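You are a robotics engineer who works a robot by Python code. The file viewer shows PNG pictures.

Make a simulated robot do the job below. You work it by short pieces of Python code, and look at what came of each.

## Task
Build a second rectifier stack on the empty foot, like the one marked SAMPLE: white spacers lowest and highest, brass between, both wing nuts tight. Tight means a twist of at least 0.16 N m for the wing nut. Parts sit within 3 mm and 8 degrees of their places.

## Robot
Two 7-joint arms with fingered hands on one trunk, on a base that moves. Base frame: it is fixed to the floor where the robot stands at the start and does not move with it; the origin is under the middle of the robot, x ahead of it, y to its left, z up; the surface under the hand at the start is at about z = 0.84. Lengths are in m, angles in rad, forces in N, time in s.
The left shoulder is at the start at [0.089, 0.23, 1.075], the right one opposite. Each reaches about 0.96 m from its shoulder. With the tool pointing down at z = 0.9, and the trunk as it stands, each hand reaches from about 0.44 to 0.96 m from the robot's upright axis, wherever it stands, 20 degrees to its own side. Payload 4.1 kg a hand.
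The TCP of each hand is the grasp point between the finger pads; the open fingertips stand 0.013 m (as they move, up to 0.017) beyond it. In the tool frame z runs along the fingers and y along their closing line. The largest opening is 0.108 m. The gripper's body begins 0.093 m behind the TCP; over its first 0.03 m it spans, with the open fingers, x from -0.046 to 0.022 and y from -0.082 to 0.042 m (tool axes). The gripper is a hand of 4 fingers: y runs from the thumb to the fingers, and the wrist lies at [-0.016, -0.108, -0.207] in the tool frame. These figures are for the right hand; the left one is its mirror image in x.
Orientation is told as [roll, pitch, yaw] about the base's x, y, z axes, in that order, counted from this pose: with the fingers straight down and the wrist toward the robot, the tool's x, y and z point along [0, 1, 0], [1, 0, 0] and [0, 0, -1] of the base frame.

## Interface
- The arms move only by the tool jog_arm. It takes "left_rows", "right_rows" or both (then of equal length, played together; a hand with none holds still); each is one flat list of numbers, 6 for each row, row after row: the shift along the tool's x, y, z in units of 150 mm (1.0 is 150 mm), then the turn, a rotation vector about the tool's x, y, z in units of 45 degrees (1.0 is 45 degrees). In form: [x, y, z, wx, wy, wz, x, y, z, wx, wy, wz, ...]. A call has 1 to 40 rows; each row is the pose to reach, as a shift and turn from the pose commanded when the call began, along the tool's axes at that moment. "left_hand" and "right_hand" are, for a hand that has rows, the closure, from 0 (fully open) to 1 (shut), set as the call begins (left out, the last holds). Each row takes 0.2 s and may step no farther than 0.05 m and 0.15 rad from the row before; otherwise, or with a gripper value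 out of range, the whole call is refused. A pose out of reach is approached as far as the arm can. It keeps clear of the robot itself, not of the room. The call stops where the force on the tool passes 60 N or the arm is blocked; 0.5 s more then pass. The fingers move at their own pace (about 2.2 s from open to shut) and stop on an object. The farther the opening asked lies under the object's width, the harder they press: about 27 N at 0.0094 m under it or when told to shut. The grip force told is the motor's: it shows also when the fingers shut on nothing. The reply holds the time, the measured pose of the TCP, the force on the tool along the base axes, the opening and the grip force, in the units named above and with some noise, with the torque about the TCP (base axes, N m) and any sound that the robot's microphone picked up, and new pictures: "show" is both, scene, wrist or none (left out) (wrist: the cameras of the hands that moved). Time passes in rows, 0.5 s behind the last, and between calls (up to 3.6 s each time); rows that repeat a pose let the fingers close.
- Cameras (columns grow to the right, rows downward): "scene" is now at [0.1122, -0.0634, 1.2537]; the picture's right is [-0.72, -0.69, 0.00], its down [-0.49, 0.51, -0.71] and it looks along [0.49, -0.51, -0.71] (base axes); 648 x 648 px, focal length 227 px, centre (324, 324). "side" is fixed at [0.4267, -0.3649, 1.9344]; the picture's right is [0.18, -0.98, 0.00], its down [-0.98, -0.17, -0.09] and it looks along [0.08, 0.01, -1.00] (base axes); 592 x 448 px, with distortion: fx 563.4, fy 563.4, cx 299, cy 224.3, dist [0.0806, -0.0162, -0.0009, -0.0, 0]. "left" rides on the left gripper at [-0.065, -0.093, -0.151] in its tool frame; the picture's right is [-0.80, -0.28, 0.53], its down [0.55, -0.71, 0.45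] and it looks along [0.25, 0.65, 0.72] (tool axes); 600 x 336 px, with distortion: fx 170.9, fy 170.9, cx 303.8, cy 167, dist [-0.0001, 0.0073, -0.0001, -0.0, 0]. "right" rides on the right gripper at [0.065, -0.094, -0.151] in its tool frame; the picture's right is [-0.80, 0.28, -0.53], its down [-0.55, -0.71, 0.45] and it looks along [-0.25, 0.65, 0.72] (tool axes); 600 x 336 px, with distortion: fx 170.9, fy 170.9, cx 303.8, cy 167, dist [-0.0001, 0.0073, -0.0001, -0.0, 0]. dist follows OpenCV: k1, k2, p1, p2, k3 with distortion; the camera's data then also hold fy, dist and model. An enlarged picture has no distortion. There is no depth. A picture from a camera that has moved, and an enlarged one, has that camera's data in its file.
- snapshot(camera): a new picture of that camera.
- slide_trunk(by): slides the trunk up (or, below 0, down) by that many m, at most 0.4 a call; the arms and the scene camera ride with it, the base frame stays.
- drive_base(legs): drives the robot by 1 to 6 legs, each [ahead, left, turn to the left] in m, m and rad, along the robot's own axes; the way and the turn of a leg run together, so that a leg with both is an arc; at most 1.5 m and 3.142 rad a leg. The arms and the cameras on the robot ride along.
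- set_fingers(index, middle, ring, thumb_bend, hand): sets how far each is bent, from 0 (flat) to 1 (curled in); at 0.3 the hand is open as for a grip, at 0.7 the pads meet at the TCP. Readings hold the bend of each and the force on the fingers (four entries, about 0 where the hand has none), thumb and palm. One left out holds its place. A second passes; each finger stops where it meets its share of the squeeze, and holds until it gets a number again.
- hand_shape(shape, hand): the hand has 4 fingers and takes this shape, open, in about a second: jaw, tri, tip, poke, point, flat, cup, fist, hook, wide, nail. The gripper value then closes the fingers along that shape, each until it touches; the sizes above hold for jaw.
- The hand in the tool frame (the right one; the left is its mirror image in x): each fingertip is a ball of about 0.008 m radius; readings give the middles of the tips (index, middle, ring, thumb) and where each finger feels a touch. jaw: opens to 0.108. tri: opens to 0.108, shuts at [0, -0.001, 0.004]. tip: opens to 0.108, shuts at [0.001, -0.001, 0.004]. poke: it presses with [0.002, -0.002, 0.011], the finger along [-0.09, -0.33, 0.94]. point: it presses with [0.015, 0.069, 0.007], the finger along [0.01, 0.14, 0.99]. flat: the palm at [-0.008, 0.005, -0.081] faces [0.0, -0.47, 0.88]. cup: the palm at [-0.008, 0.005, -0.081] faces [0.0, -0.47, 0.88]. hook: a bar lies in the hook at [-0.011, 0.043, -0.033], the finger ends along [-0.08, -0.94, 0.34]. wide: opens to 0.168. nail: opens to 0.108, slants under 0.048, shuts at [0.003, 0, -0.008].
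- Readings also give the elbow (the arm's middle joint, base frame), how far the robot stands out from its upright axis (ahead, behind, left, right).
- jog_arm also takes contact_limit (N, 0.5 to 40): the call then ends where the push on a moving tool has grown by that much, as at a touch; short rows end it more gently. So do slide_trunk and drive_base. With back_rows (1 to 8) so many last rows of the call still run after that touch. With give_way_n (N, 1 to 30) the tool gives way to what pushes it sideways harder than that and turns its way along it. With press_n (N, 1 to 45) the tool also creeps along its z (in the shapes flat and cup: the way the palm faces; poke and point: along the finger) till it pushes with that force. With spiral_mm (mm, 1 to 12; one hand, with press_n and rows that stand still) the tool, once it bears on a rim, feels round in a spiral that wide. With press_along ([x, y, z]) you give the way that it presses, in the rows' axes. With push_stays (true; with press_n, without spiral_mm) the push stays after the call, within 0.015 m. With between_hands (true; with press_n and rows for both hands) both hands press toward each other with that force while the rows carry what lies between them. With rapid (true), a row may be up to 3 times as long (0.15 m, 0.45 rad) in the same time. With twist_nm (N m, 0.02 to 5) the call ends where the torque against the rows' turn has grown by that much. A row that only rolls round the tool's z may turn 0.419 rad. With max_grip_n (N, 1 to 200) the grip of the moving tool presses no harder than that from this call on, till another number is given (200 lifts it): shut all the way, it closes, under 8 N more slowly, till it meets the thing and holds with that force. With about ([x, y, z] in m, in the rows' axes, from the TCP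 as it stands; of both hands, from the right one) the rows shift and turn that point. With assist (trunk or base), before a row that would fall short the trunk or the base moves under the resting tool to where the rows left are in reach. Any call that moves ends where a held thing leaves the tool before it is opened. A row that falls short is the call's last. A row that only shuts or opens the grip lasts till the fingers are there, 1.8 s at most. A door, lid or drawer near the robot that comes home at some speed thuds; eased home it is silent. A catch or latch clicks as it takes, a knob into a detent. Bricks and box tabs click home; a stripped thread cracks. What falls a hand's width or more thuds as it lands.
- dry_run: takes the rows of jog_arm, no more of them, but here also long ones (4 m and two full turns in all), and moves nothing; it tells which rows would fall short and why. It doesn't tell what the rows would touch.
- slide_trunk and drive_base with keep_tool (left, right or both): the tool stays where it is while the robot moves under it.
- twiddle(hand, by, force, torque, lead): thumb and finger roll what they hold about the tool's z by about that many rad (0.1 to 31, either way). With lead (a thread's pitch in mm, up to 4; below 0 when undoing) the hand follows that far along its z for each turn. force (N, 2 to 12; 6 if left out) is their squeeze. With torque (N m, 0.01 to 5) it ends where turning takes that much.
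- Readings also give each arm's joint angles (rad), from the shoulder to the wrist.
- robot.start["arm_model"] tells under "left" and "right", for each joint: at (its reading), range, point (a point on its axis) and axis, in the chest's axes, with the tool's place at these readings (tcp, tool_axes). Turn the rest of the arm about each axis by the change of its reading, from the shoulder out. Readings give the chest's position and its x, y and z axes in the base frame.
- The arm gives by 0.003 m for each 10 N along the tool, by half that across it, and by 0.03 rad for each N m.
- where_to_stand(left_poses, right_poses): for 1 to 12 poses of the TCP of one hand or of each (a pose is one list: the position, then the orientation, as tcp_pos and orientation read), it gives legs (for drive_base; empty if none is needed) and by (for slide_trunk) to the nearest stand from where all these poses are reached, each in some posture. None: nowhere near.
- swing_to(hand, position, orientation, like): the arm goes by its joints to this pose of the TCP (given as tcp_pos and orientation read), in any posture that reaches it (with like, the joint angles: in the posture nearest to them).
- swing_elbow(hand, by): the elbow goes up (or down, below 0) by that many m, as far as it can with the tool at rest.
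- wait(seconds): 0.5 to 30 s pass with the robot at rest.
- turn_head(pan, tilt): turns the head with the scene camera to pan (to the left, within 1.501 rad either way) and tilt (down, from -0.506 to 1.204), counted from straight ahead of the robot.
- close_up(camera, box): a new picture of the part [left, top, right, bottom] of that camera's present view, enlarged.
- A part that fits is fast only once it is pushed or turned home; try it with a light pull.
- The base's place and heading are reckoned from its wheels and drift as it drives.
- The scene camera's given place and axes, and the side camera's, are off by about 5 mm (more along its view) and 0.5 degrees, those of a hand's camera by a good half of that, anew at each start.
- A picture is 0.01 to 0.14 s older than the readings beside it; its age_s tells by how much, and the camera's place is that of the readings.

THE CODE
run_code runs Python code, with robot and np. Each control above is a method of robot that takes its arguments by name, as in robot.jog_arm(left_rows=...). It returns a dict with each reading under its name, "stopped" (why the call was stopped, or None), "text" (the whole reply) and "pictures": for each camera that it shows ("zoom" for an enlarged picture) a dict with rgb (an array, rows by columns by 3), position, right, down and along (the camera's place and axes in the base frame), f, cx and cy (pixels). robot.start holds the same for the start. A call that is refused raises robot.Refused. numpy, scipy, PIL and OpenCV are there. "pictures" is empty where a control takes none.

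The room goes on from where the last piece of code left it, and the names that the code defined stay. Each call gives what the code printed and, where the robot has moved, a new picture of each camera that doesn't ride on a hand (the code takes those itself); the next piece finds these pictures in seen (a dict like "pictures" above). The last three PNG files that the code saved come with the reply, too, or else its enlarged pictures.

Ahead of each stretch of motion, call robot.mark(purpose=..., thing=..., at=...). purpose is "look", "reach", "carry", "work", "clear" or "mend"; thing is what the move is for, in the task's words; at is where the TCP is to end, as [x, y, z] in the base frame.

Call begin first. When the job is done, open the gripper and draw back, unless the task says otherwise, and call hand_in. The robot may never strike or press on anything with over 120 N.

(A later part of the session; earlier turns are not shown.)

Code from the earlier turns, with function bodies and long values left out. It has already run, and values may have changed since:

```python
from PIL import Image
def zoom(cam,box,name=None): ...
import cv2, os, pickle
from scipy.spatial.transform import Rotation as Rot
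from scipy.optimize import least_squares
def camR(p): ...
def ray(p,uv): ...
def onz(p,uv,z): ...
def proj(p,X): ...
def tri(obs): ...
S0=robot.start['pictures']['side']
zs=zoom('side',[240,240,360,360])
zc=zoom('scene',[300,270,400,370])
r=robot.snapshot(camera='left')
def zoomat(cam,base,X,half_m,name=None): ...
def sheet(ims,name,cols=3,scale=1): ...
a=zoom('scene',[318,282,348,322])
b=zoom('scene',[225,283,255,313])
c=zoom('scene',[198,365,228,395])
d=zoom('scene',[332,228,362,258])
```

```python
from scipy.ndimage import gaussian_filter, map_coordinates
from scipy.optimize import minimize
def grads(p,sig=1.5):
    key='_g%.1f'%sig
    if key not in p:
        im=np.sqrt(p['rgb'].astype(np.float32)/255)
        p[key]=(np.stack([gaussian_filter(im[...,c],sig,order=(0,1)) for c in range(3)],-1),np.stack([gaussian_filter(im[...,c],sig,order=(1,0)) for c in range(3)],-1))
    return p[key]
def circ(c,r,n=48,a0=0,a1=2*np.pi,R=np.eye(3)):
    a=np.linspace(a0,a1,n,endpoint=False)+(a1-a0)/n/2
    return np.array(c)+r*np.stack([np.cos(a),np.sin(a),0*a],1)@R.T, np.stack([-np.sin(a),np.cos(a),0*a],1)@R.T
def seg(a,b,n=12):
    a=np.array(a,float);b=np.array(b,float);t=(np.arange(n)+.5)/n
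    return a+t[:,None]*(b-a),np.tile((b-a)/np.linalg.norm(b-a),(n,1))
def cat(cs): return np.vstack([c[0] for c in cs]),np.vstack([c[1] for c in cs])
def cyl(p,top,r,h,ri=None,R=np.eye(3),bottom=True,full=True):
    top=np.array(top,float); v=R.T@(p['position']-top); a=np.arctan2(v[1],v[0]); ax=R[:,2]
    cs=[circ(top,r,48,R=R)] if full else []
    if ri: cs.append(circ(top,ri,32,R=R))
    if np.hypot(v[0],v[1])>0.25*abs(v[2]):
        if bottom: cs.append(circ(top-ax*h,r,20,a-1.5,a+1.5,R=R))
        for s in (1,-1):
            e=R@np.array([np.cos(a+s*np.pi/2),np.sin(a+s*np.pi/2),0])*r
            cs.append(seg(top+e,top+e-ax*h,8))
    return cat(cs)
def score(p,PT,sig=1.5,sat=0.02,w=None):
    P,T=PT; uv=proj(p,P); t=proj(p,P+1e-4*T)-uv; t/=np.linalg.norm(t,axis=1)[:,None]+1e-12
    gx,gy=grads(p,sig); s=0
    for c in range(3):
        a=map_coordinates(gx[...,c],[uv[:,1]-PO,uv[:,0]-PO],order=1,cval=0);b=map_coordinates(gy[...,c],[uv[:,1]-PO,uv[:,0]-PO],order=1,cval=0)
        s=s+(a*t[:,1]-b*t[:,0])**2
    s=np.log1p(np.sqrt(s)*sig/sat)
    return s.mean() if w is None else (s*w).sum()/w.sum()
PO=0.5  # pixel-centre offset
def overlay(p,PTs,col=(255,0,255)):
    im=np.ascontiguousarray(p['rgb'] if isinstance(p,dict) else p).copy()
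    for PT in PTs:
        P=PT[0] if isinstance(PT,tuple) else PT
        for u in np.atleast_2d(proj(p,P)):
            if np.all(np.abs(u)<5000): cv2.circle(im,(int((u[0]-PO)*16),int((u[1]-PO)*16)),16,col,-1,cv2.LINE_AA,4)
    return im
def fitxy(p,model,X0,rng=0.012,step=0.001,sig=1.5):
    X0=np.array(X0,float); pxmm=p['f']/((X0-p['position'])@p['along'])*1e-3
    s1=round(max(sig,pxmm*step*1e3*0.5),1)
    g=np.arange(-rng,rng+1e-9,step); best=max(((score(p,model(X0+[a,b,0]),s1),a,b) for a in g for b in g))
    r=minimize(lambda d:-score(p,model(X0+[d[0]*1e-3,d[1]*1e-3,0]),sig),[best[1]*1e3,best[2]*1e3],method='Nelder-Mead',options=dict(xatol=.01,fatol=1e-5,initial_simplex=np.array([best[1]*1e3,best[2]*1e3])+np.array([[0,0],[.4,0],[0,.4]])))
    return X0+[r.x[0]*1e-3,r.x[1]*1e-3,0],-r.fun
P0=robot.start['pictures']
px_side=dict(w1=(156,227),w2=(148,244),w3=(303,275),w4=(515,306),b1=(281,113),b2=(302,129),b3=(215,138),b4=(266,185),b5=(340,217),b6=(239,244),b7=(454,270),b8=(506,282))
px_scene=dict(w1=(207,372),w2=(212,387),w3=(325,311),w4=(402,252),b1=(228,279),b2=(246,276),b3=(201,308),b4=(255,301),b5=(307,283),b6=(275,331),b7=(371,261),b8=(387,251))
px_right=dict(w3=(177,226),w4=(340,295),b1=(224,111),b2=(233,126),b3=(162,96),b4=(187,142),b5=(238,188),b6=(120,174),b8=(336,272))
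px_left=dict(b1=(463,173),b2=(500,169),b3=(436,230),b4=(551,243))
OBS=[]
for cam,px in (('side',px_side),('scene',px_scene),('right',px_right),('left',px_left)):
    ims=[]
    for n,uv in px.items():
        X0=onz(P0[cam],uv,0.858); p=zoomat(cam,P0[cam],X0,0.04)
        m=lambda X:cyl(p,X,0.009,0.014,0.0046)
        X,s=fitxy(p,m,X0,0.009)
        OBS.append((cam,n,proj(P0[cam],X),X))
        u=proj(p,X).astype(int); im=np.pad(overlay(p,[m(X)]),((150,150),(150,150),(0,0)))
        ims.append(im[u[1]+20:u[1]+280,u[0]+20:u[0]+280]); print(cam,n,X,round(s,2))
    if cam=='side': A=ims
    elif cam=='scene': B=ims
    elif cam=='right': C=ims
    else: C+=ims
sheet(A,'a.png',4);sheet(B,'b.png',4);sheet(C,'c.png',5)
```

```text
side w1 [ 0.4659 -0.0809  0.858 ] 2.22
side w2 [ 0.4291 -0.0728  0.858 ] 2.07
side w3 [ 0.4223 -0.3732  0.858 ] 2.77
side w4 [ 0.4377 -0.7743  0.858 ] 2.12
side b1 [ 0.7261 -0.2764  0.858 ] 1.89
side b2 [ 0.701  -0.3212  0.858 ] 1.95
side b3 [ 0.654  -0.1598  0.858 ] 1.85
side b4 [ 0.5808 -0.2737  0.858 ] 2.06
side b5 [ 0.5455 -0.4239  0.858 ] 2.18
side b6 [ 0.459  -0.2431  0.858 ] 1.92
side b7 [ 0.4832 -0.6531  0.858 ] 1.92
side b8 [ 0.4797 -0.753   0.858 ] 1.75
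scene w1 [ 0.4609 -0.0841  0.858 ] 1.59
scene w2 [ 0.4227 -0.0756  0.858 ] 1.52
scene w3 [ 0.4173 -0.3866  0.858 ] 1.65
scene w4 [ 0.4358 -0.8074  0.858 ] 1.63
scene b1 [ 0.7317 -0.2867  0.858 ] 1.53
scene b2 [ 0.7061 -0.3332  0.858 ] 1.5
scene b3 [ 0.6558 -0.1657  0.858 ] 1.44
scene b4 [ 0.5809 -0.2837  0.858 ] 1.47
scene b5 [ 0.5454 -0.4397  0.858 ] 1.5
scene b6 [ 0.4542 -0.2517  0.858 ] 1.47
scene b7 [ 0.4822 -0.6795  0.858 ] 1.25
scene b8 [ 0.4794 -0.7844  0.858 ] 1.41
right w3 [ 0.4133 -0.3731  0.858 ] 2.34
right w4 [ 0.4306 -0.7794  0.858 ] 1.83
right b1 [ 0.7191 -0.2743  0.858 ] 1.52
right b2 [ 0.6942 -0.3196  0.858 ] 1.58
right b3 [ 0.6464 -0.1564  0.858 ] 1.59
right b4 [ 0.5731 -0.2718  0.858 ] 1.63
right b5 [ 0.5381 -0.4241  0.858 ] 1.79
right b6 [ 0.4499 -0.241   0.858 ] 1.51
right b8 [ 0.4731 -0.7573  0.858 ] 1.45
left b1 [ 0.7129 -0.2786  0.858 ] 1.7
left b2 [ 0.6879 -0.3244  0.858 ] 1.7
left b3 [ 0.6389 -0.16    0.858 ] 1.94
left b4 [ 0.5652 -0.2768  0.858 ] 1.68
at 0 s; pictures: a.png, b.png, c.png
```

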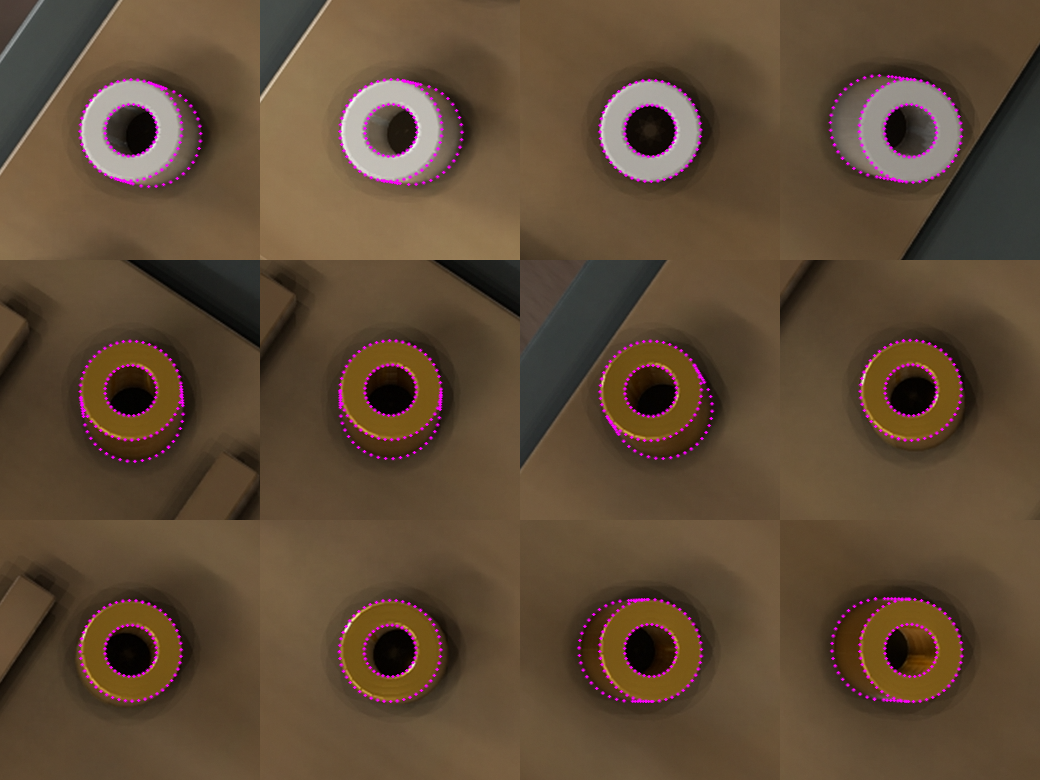

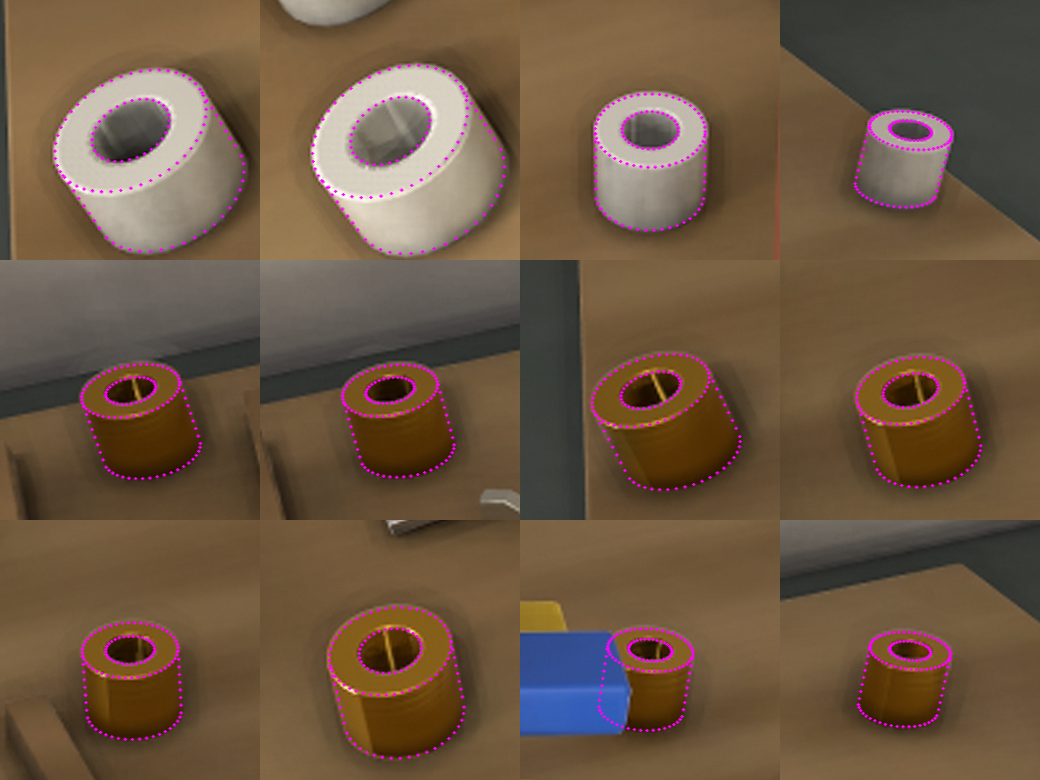

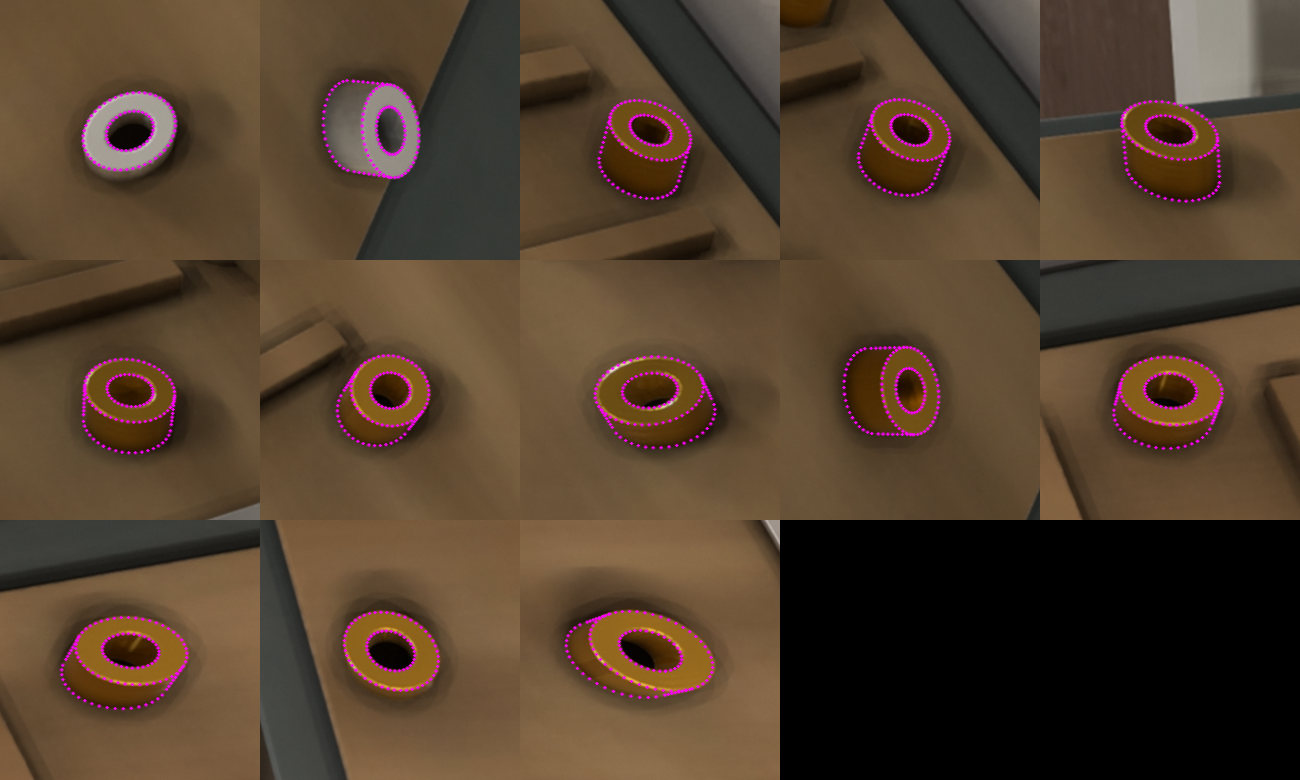

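```python
def studm(p,top,L=0.018):
    top=np.array(top,float); v=p['position']-top; a=np.arctan2(v[1],v[0]); cs=[circ(top,0.0025,20),circ(top-[0,0,.0015],0.004,28)]
    if np.hypot(v[0],v[1])>0.15*abs(v[2]):
        for s in (1,-1):
            e=np.array([np.cos(a+s*np.pi/2),np.sin(a+s*np.pi/2),0])*.004
            cs.append(seg(top+e-[0,0,.0015],top+e-[0,0,L],14))
    return cat(cs)
ims=[]
for cam,n,uv,z in [('side','sL',proj(S0,onz(zs,(198,265),.985)),.985),('side','sR',proj(S0,onz(zs,(365,380),.985)),.985),('side','sS',proj(S0,onz(zs,(520,154),.985)),.985),
   ('scene','sL',proj(P0['scene'],onz(zc,(230,115),.985)),.985),('scene','sR',proj(P0['scene'],onz(zc,(492,50),.985)),.985),('scene','sS',proj(P0['scene'],onz(d,(1013-648,1092-648),.985)),.985),
   ('right','sL',(90,246),.985),('right','sR',(143,320),.985)]:
    X0=onz(P0[cam],uv,z); p=zoomat(cam,P0[cam],X0,0.03)
    m=lambda X:studm(p,X,0.018 if n!='sS' else 0.004)
    X,s=fitxy(p,m,X0,0.003,0.0005)
    OBS.append((cam,n,proj(P0[cam],X),X))
    u=proj(p,X).astype(int); im=np.pad(overlay(p,[m(X)]),((200,200),(200,200),(0,0)))
    ims.append(im[u[1]+40:u[1]+360,u[0]+40:u[0]+360]); print(cam,n,X,round(s,2))
sheet(ims,'a.png',4)
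```

```text
side sL [ 0.3572 -0.3348  0.985 ] 1.08
side sR [ 0.3207 -0.4167  0.985 ] 0.97
side sS [ 0.4308 -0.4675  0.985 ] 1.21
scene sL [ 0.3506 -0.3471  0.985 ] 1.17
scene sR [ 0.3129 -0.4332  0.985 ] 1.14
scene sS [ 0.4293 -0.4883  0.985 ] 1.08
right sL [ 0.3483 -0.3354  0.985 ] 1.2
right sR [ 0.3133 -0.4182  0.985 ] 1.0
at 0 s; pictures: a.png
```

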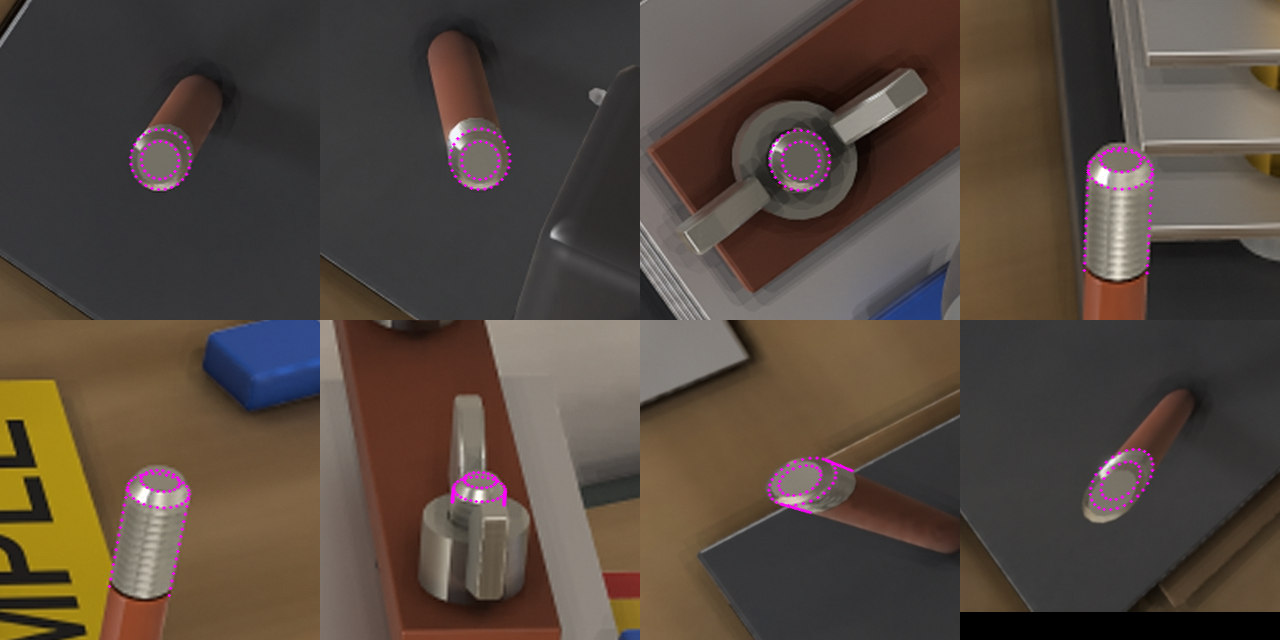

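```python
def studm(p,top,L=0.018):
    top=np.array(top,float); v=p['position']-top; a=np.arctan2(v[1],v[0]); cs=[circ(top,0.0028,28),circ(top-[0,0,.0015],0.004,14,a-1.57,a+1.57)]
    if np.hypot(v[0],v[1])>0.15*abs(v[2]):
        for s in (1,-1):
            e=np.array([np.cos(a+s*np.pi/2),np.sin(a+s*np.pi/2),0])*.004
            cs.append(seg(top+e-[0,0,.0015],top+e-[0,0,L],12))
    else: cs.append(circ(top-[0,0,.0015],0.004,14,a+1.57,a+4.71))
    return cat(cs)
ims=[]
for i,(cam,n,uv,X0) in enumerate(OBS):
    if n[0]!='s': continue
    p=zoomat(cam,P0[cam],X0,0.03)
    if cam=='right' and n=='sR': X0=onz(p,proj(p,X0)+[-8,14],.985)
    m=lambda X:studm(p,X,0.018 if n!='sS' else 0.004)
    X,s=fitxy(p,m,X0,0.001,0.00025)
    OBS[i]=(cam,n,proj(P0[cam],X),X)
    u=proj(p,X).astype(int); im=np.pad(overlay(p,[m(X)]),((200,200),(200,200),(0,0)))
    ims.append(im[u[1]+40:u[1]+360,u[0]+40:u[0]+360]); print(cam,n,X,round(s,2))
sheet(ims,'a.png',4)
def corr(p,d):
    R=camR(p); q={k:v for k,v in p.items()}
    q['position']=np.array(p['position'])+R@d[:3]; R2=R@Rot.from_rotvec(d[3:]).as_matrix()
    q['right'],q['down'],q['along']=R2.T; return q
cams=['side','scene','right','left']; sp=list(px_side); st=['sL','sR','sS']
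def unpack(x):
    D={c:x[6*i:6*i+6] for i,c in enumerate(cams)}; k=24; W={}
    for n in sp: W[n]=np.array([x[k],x[k+1],x[-2]]); k+=2
    for n in st: W[n]=np.array([x[k],x[k+1],x[-1]]); k+=2
    return D,W
def res(x):
    D,W=unpack(x); C={c:corr(P0[c],D[c]) for c in cams}; r=[]
    for cam,n,uv,_ in OBS: r+=list((proj(C[cam],W[n])-uv)/0.07)
    for c in cams:
        s=1 if c in('side','scene') else 0.55
        r+=list(D[c][:3]/(np.array([.004,.004,.008])*s))+list(D[c][3:]/(0.007*s))
    return np.array(r)
x0=np.r_[np.zeros(24),np.concatenate([[o[3][:2] for o in OBS if o[1]==n][0] for n in sp+st]),.858,.985]
sol=least_squares(res,x0,loss='soft_l1',x_scale=1e-3); D0,W0=unpack(sol.x)
print('rms px',np.sqrt(np.mean(res(sol.x)[:-24]**2))*0.07)
for c in cams: print(c,D0[c][:3]*1e3,np.degrees(D0[c][3:]))
for n in W0: print(n,W0[n])
print(np.linalg.norm(W0['sL']-W0['sR']))
cov=np.linalg.inv(sol.jac.T@sol.jac); print(np.sqrt(np.diag(cov))[-8:])
print(np.round(res(sol.x)[:-24].reshape(-1,2)*.07,2).T)
```

```text
side sL [ 0.3571 -0.3347  0.985 ] 1.35
side sR [ 0.3206 -0.4167  0.985 ] 1.28
side sS [ 0.4308 -0.4677  0.985 ] 1.37
scene sL [ 0.3509 -0.3474  0.985 ] 1.36
scene sR [ 0.3131 -0.4335  0.985 ] 1.33
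scene sS [ 0.4294 -0.4883  0.985 ] 1.24
right sL [ 0.3482 -0.3348  0.985 ] 1.31
right sR [ 0.3116 -0.4183  0.985 ] 1.27
rms px 0.024493013037736995
side [ 0.2744  3.0427 -6.1632] [-0.3957 -0.1747 -0.3103]
scene [-2.2981 -1.2975  5.22  ] [-0.3845 -0.2883 -0.1233]
right [-1.1922  0.3884 -3.6825] [ 0.2442  0.1674 -0.0165]
left [ 0.3001 -1.1147  2.5916] [ 0.1116 -0.0494  0.0483]
w1 [ 0.453 -0.081  0.867]
w2 [ 0.4163 -0.073   0.867 ]
w3 [ 0.4111 -0.3726  0.867 ]
w4 [ 0.4287 -0.7724  0.867 ]
b1 [ 0.7129 -0.2747  0.867 ]
b2 [ 0.6883 -0.3194  0.867 ]
b3 [ 0.6407 -0.1588  0.867 ]
b4 [ 0.5685 -0.2726  0.867 ]
b5 [ 0.5341 -0.4225  0.867 ]
b6 [ 0.4469 -0.2427  0.867 ]
b7 [ 0.4734 -0.6512  0.867 ]
b8 [ 0.4705 -0.7507  0.867 ]
sL [ 0.3465 -0.3347  0.9908]
sR [ 0.3105 -0.417   0.9908]
sS [ 0.421  -0.4673  0.9908]
0.0897958356977255
[0.0024 0.0018 0.0024 0.002  0.0025 0.0022 0.0045 0.0037]
[[ 0.02  0.02 -0.03  0.01 -0.01  0.   -0.04  0.01 -0.01 -0.02  0.   -0.    0.02 -0.    0.04 -0.01  0.03  0.01 -0.01 -0.02  0.01 -0.05 -0.02  0.03  0.    0.
   0.01 -0.   -0.    0.02 -0.01  0.   -0.01 -0.04  0.01  0.03 -0.   -0.01  0.01  0.03  0.02 -0.02 -0.05  0.   -0.01]
 [-0.04 -0.01 -0.02  0.02  0.04 -0.02  0.01  0.    0.    0.01  0.01 -0.02  0.06  0.03 -0.02  0.07 -0.   -0.01 -0.01 -0.02 -0.05 -0.05 -0.01 -0.01  0.   -0.02
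   0.   -0.01 -0.01 -0.01 -0.    0.04  0.01 -0.02  0.02 -0.04  0.02  0.02 -0.01  0.01 -0.01 -0.03  0.08 -0.01  0.01]]
at 0 s; pictures: a.png
```

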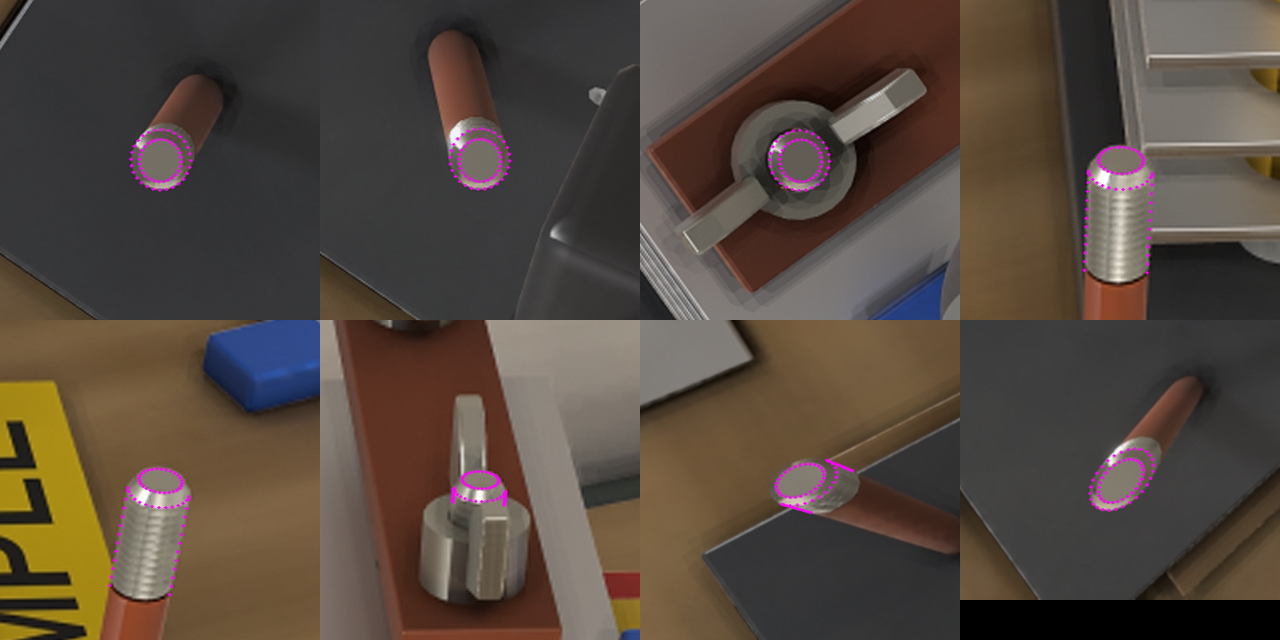

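```python
CAL={c:D0[c].copy() for c in cams}
def czoom(cam,X,half,base=None,name=None):
    base=base or P0[cam]
    p=corr(zoomat(cam,corr(base,CAL[cam]),X,half),CAL[cam])
    if name: Image.fromarray(p['rgb']).save(name)
    return p
def ortho(p,c,half,res=0.0003,yaw=0,grid=0.01):
    n=int(2*half/res); g=(np.arange(n)+.5)*res-half
    ex=np.array([np.cos(yaw),np.sin(yaw),0]);ey=np.array([-np.sin(yaw),np.cos(yaw),0])
    X=np.array(c)-g[:,None,None]*ex-g[None,:,None]*ey
    uv=(proj(p,X.reshape(-1,3))-PO).reshape(n,n,2).astype(np.float32)
    im=cv2.remap(p['rgb'],uv[...,0],uv[...,1],cv2.INTER_CUBIC)
    if grid:
        for k in range(-int(half/grid),int(half/grid)+1):
            for j in range(-int(half/grid),int(half/grid)+1):
                cv2.circle(im,(int(n/2+k*grid/res),int(n/2+j*grid/res)),2 if (k or j) else 3,(0,255,255) if (k or j) else (255,0,255),-1)
    return im
Sc=corr(S0,CAL['side']); Cc=corr(P0['scene'],CAL['scene'])
ims=[]
for uv in [(215,191),(285,212),(205,280),(452,328)]:
    X=onz(Sc,uv,0.856); p=czoom('side',X,0.09); ims.append(ortho(p,X,0.09)); print(X)
sheet(ims,'a.png',2)
X=onz(Cc,(432,299),.856); print(X); a=ortho(czoom('scene',X,0.09),X,0.09)
X=onz(Sc,(410,222),.861); print(X); b=ortho(czoom('side',X,0.09),X,0.09)
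X=onz(Sc,(279,157),.863); print(X); c=ortho(czoom('side',X,0.07),X,0.06,0.0002)
X=(W0['sL']+W0['sR'])/2;X[2]=.865; print(X); d=ortho(czoom('side',X,0.09),X,0.09)
sheet([a,b,c,d],'b.png',2)
```

```text
[ 0.5412 -0.1759  0.856 ]
[ 0.5255 -0.3166  0.856 ]
[ 0.3695 -0.1902  0.856 ]
[ 0.366 -0.667  0.856]
[ 0.2413 -0.6199  0.856 ]
[ 0.5493 -0.5559  0.861 ]
[ 0.6278 -0.286   0.863 ]
[ 0.3285 -0.3758  0.865 ]
at 0 s; pictures: a.png, b.png
```

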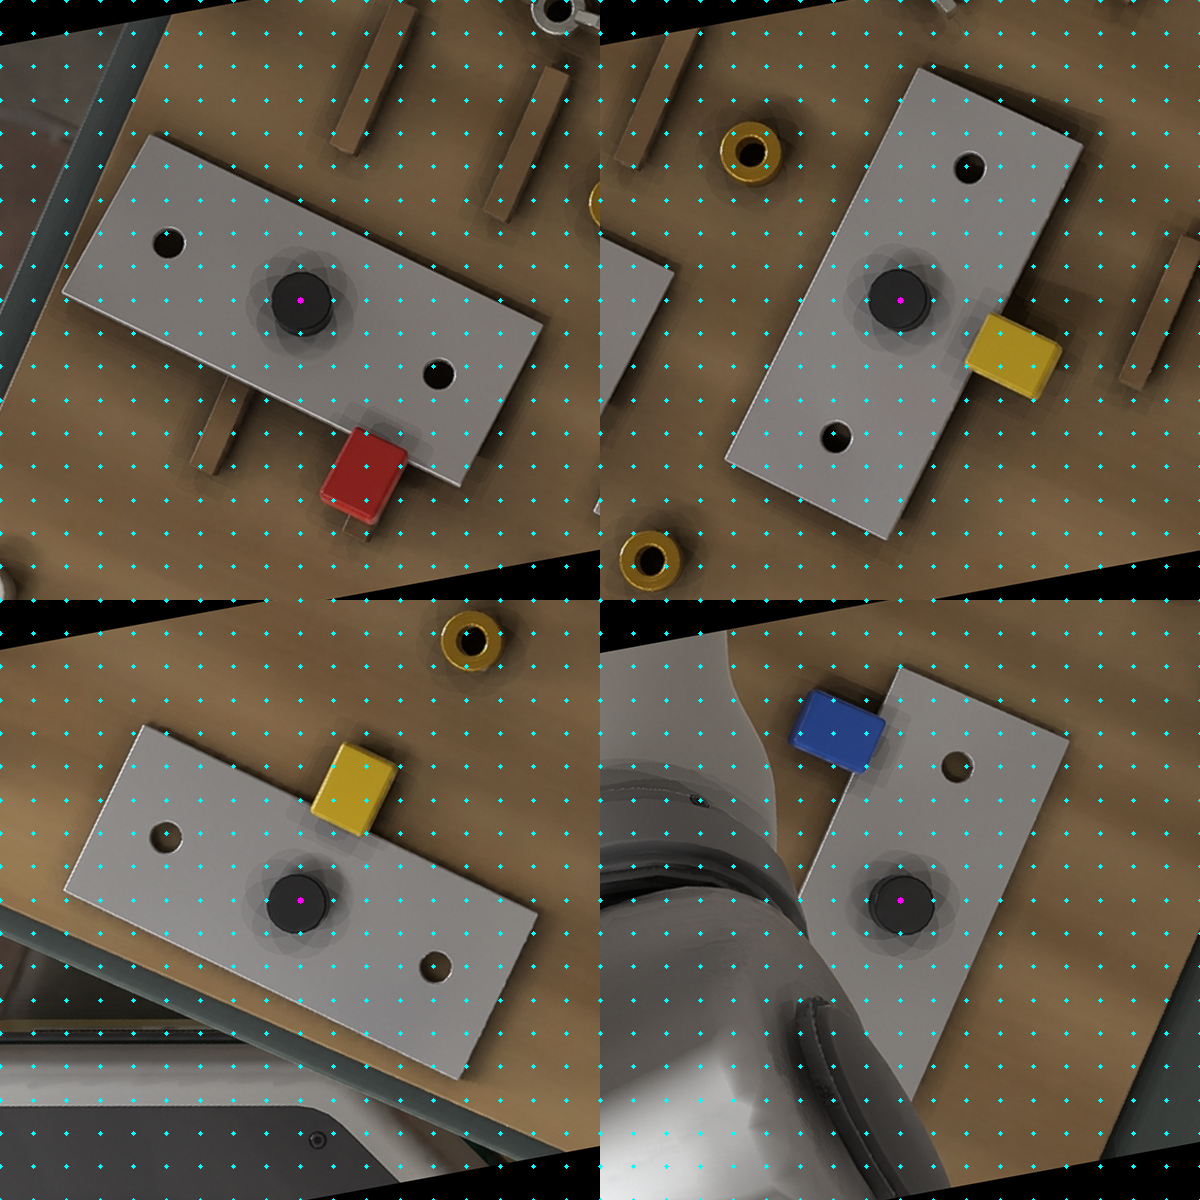

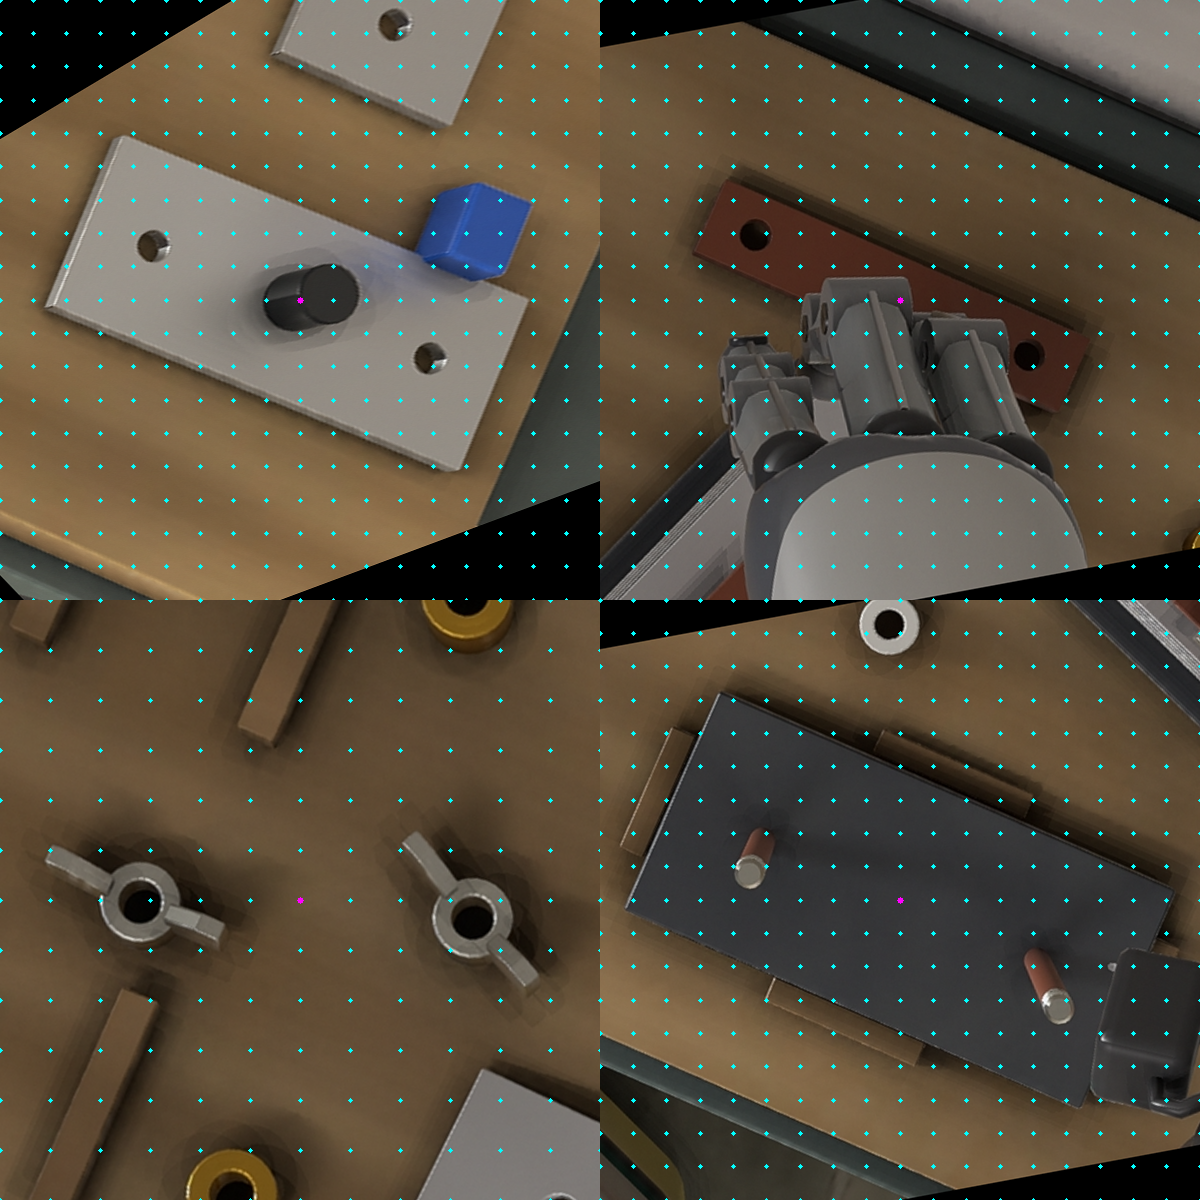

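```python
def mkT(pos,rv=None,R=None):
    T=np.eye(4); T[:3,3]=pos; T[:3,:3]=R if R is not None else Rot.from_rotvec(rv).as_matrix(); return T
def app(T,PT): return PT[0]@T[:3,:3].T+T[:3,3], PT[1]@T[:3,:3].T
def rect(a,b,z=0,n=24,c=(0,0)):
    P=[np.array([c[0]+s*a,c[1]+t*b,z]) for s,t in((-1,-1),(1,-1),(1,1),(-1,1))]
    return cat([seg(P[i],P[(i+1)%4],n if i%2==0 else max(6,int(n*b/a))) for i in range(4)])
PD=dict(a=.065,b=.027,rh=.0048,rd=.009,hd=.008)
def platem(p,T,d=None):
    d=d or PD
    loc=cat([rect(d['a'],d['b'],0,40),circ([-.045,0,0],d['rh'],28),circ([.045,0,0],d['rh'],28)])
    return cat([app(T,loc),cyl(p,T[:3,3]+T[:3,2]*d['hd'],d['rd'],d['hd'],R=T[:3,:3])])
def fitT(ps,model,T0,dof=range(6),sigs=(6,3,1.5),prior=None,step=1.0):
    dof=list(dof); sc=np.array([1e-3]*3+[0.015]*3); x=np.zeros(len(dof))
    def mk(x):
        d=np.zeros(6); d[dof]=x; d*=sc
        return mkT(T0[:3,3]+d[:3],R=Rot.from_rotvec(d[3:]).as_matrix()@T0[:3,:3])
    for s in sigs:
        f=lambda x:-np.mean([score(p,model(p,mk(x)),s) for p in ps])+(prior(mk(x)) if prior else 0)
        r=minimize(f,x,method='Nelder-Mead',options=dict(xatol=.01,fatol=1e-5,maxfev=1500,initial_simplex=np.vstack([x,x+np.eye(len(x))*step*s/4]))); x=r.x
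    return mk(x),-r.fun
def showT(T): return np.r_[T[:3,3],np.degrees(Rot.from_matrix(T[:3,:3]).as_euler('xyz'))]
def crop(p,im,X,h=200):
    u=proj(p,X).astype(int); im=np.pad(im,((2*h,2*h),(2*h,2*h),(0,0))); return im[u[1]+h:u[1]+3*h,u[0]+h:u[0]+3*h]
# plate frame: tab on -y side
init=dict(red=([.5395,-.177,.862],-116,['side','scene','right','left']),y1=([.5255,-.3166,.858],-26,['side','scene','right']),y2=([.3685,-.1895,.856],64,['side','scene','right']),bl1=([.365,-.667,.856],156,['side','scene','right']),bl2=([.241,-.6175,.856],68,['scene']))
PL={};ims=[]
for n,(X,yaw,cs) in init.items():
    ps=[czoom(c,X,0.08) for c in cs]
    T,s=fitT(ps,platem,mkT(X,[0,0,np.radians(yaw)]),dof=[0,1,5] if n=='bl2' else range(6),sigs=(8,4,2,1.5))
    PL[n]=T; print(n,showT(T),s)
    for p in ps[:2]: ims.append(overlay(p,[platem(p,T)]))
sheet(ims[:4],'a.png',2); sheet(ims[4:],'b.png',3)
```

```text
red [   0.5376   -0.178     0.8625   -5.4572   -0.3054 -115.8039] 1.5964885036929661
y1 [  0.5242  -0.3172   0.8609  -5.4411  -0.5831 -26.437 ] 1.6664498904252347
y2 [ 0.3689 -0.1906  0.8559 -0.9496 -0.078  64.3087] 1.5967618763727858
bl1 [  0.3648  -0.6666   0.8556   1.7177   0.4944 156.6965] 1.4768767058752985
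bl2 [ 0.2406 -0.6174  0.856   0.      0.     67.8693] 1.4803725446652156
at 0 s; pictures: a.png, b.png
```

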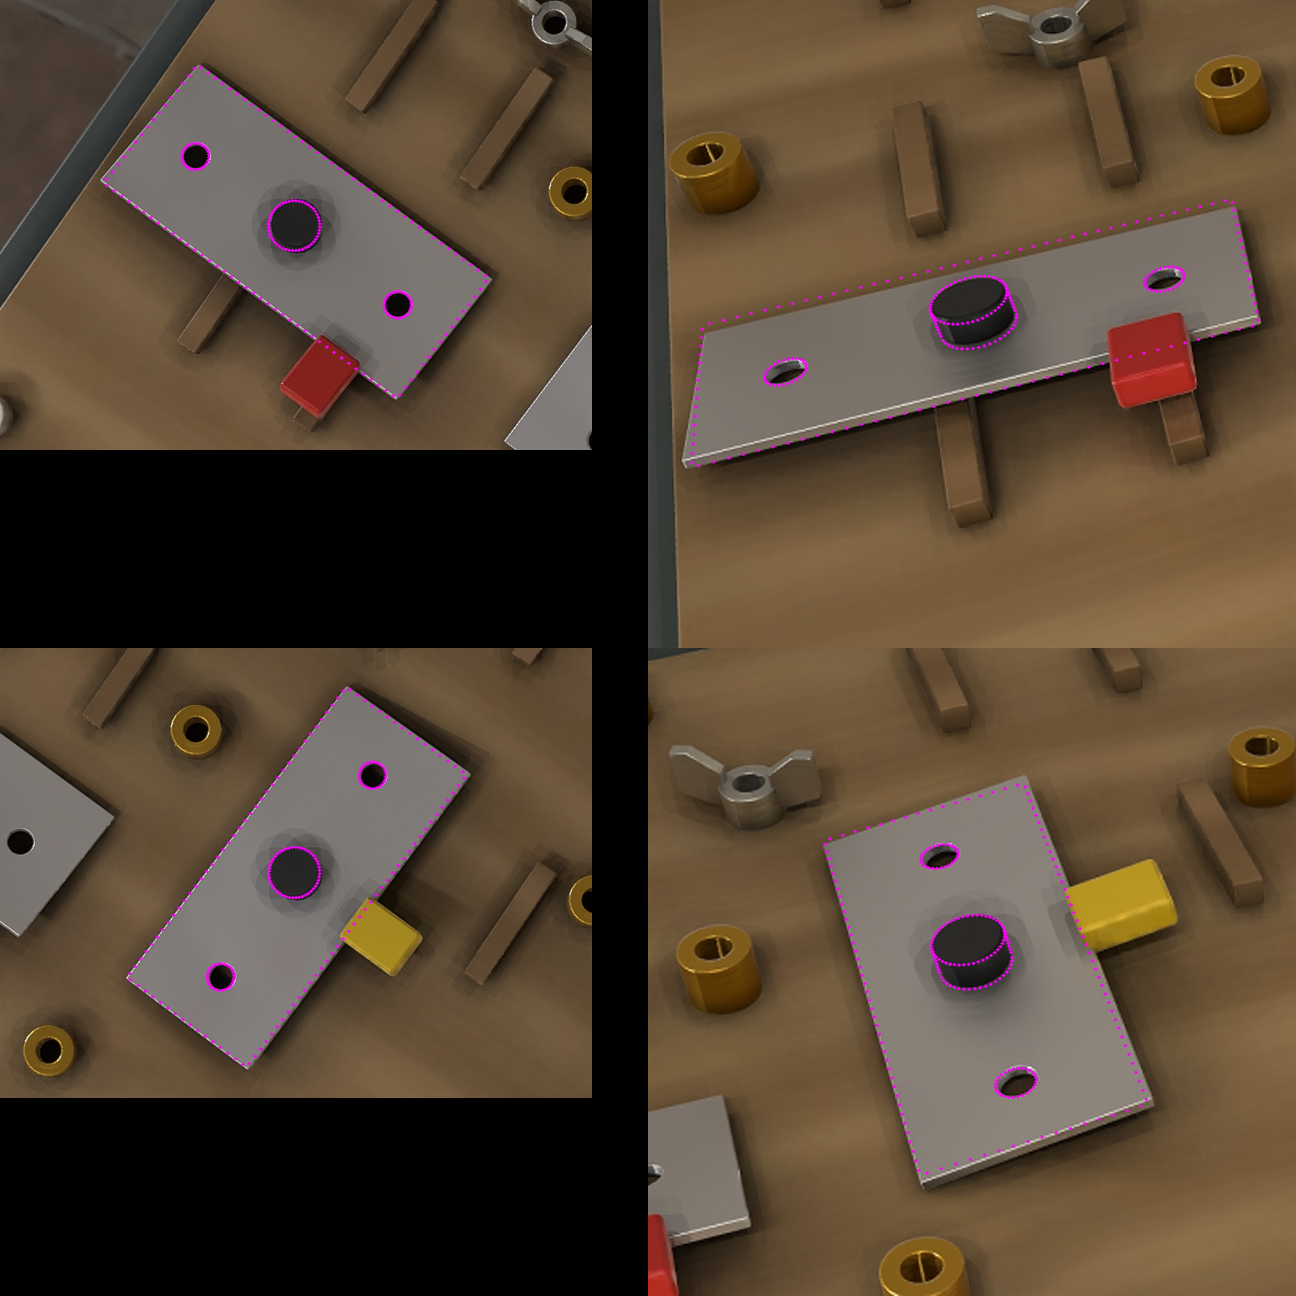

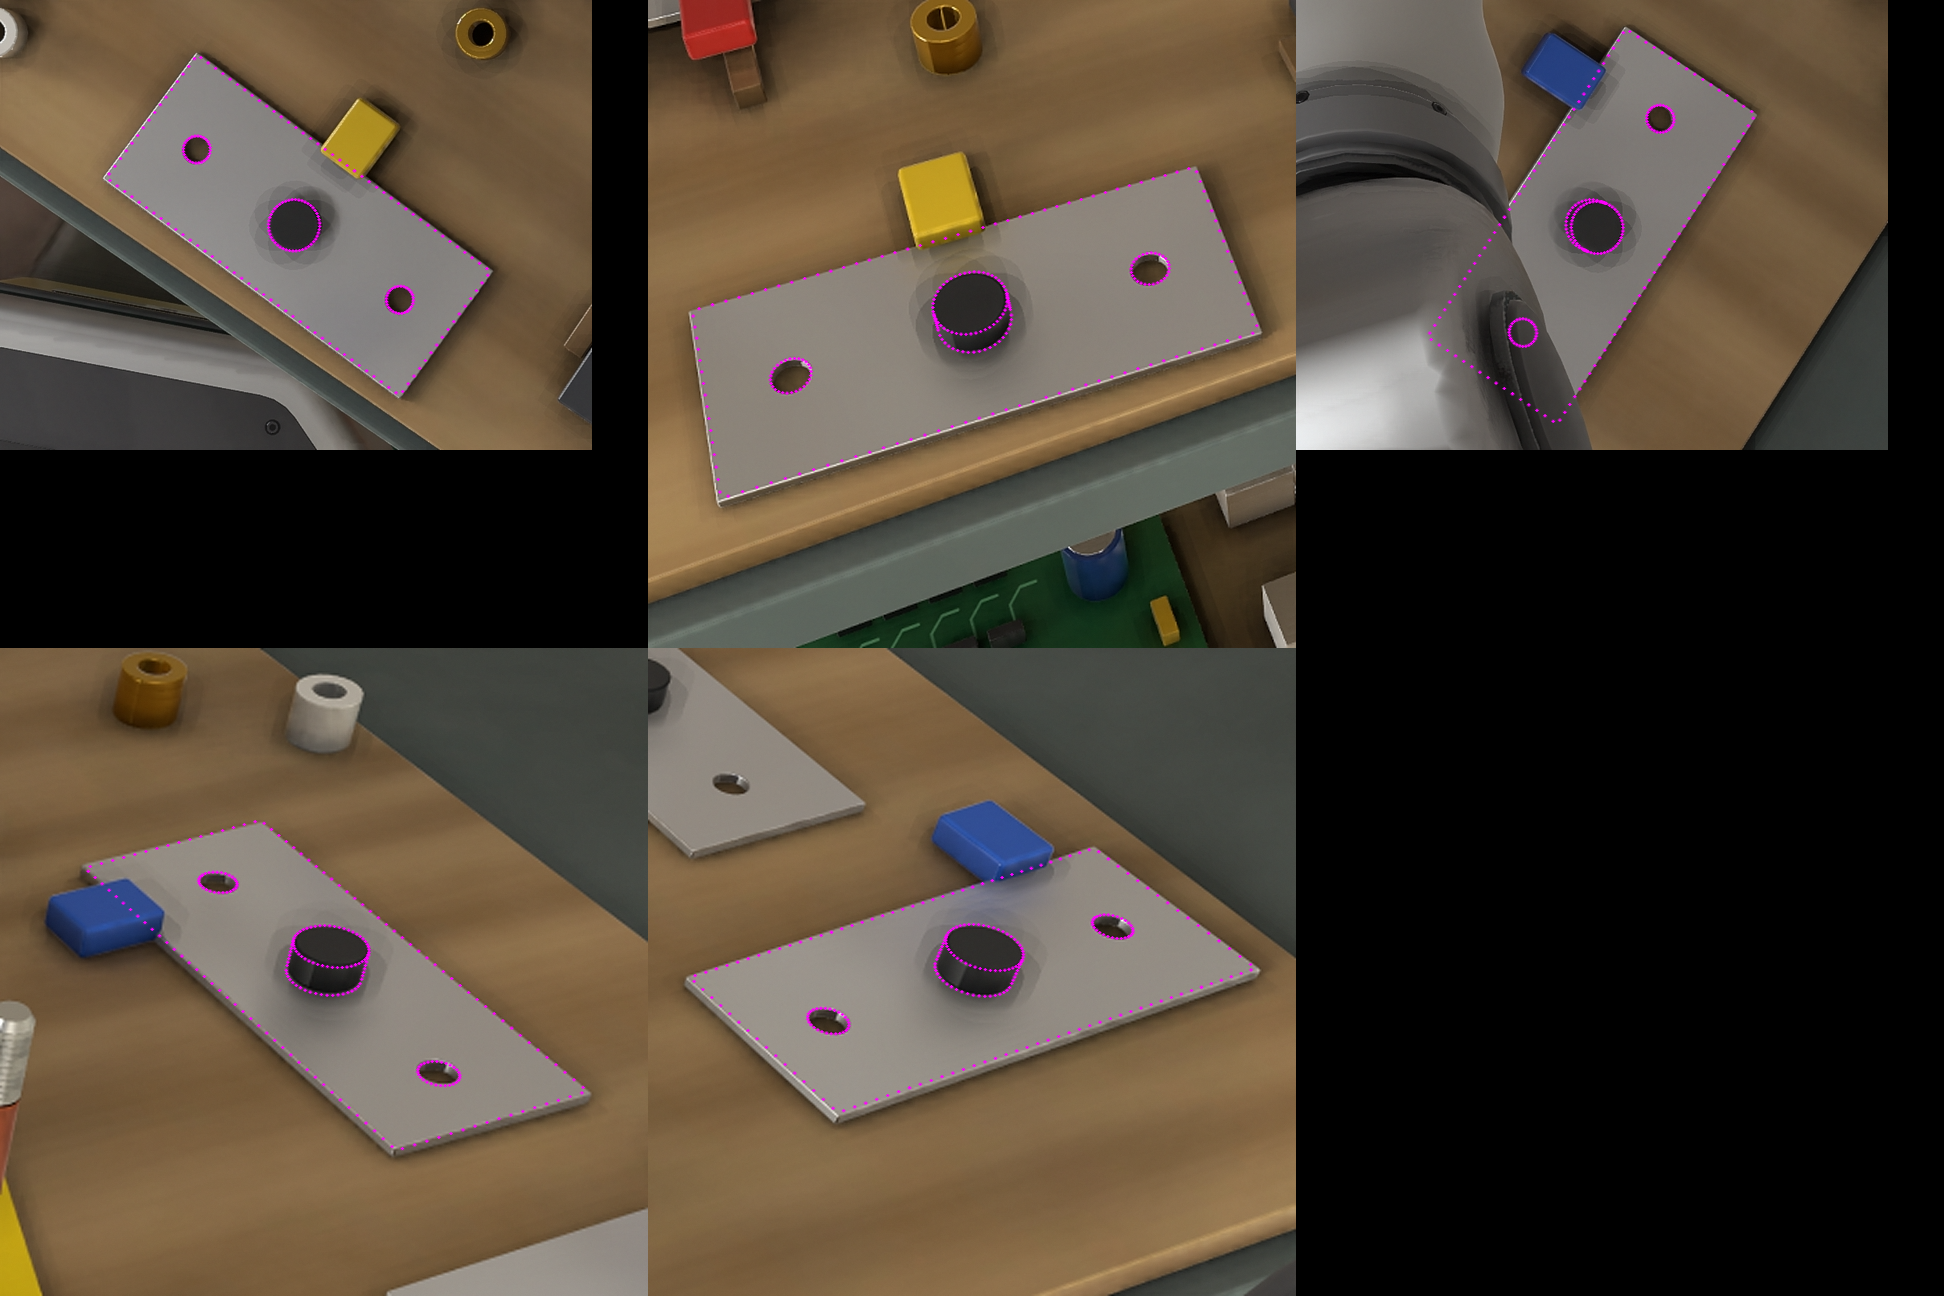

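```python
ps=[czoom(c,PL['y2'][:3,3],0.08) for c in ['side','scene','right']]
def f(x):
    d=dict(zip(['a','b','rh','rd','hd'],x[:5]*1e-3)); T=mkT(PL['y2'][:3,3]+x[5:8]*1e-3,[0,0,np.radians(64.3+x[8])])
    return -np.mean([score(p,platem(p,T,d),1.5) for p in ps])
x=np.array([66,27.5,4.8,9,8,0,0,0,0.]); r=minimize(f,x,method='Nelder-Mead',options=dict(initial_simplex=np.vstack([x,x+.3*np.eye(9)]),maxfev=2500)); print(r.x,r.fun)
PD=dict(zip(['a','b','rh','rd','hd'],r.x[:5]*1e-3))
ims=[]
for n,(X,yaw,cs) in init.items():
    ps=[czoom(c,X,0.08) for c in cs]
    roll=-10 if n in('red','y1') else 0
    e=showT(PL[n]); T0=mkT(e[:3],R=Rot.from_euler('xyz',[roll,0,e[5]],degrees=True).as_matrix())
    if not roll: T0[2,3]=.8557
    T,s=fitT(ps,platem,T0,dof=[0,1,5] if n=='bl2' else (range(6) if roll else [0,1,2,5]),sigs=(4,2,1.5))
    PL[n]=T; print(n,showT(T),s)
    if roll:
        for p in ps[1:3]: ims.append(overlay(p,[platem(p,T)]))
sheet(ims,'a.png',2)
```

```text
[65.9158 27.9205  4.5516  8.9005  8.0491 -0.1533  0.3168 -0.271   0.0084] -2.000526520723898
red [   0.5378   -0.1779    0.8622  -11.3952   -0.3996 -115.8497] 1.9725876378332852
y1 [  0.5241  -0.3176   0.8608  -8.4175  -0.5215 -26.4041] 2.068923520000372
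y2 [ 0.3687 -0.1903  0.8557  0.      0.     64.2988] 1.9941280236408145
bl1 [  0.3647  -0.6659   0.8559   0.       0.     156.2052] 1.6334854037950401
bl2 [ 0.2405 -0.6174  0.8557  0.      0.     67.8793] 1.8363219760910008
at 0 s; pictures: a.png
```

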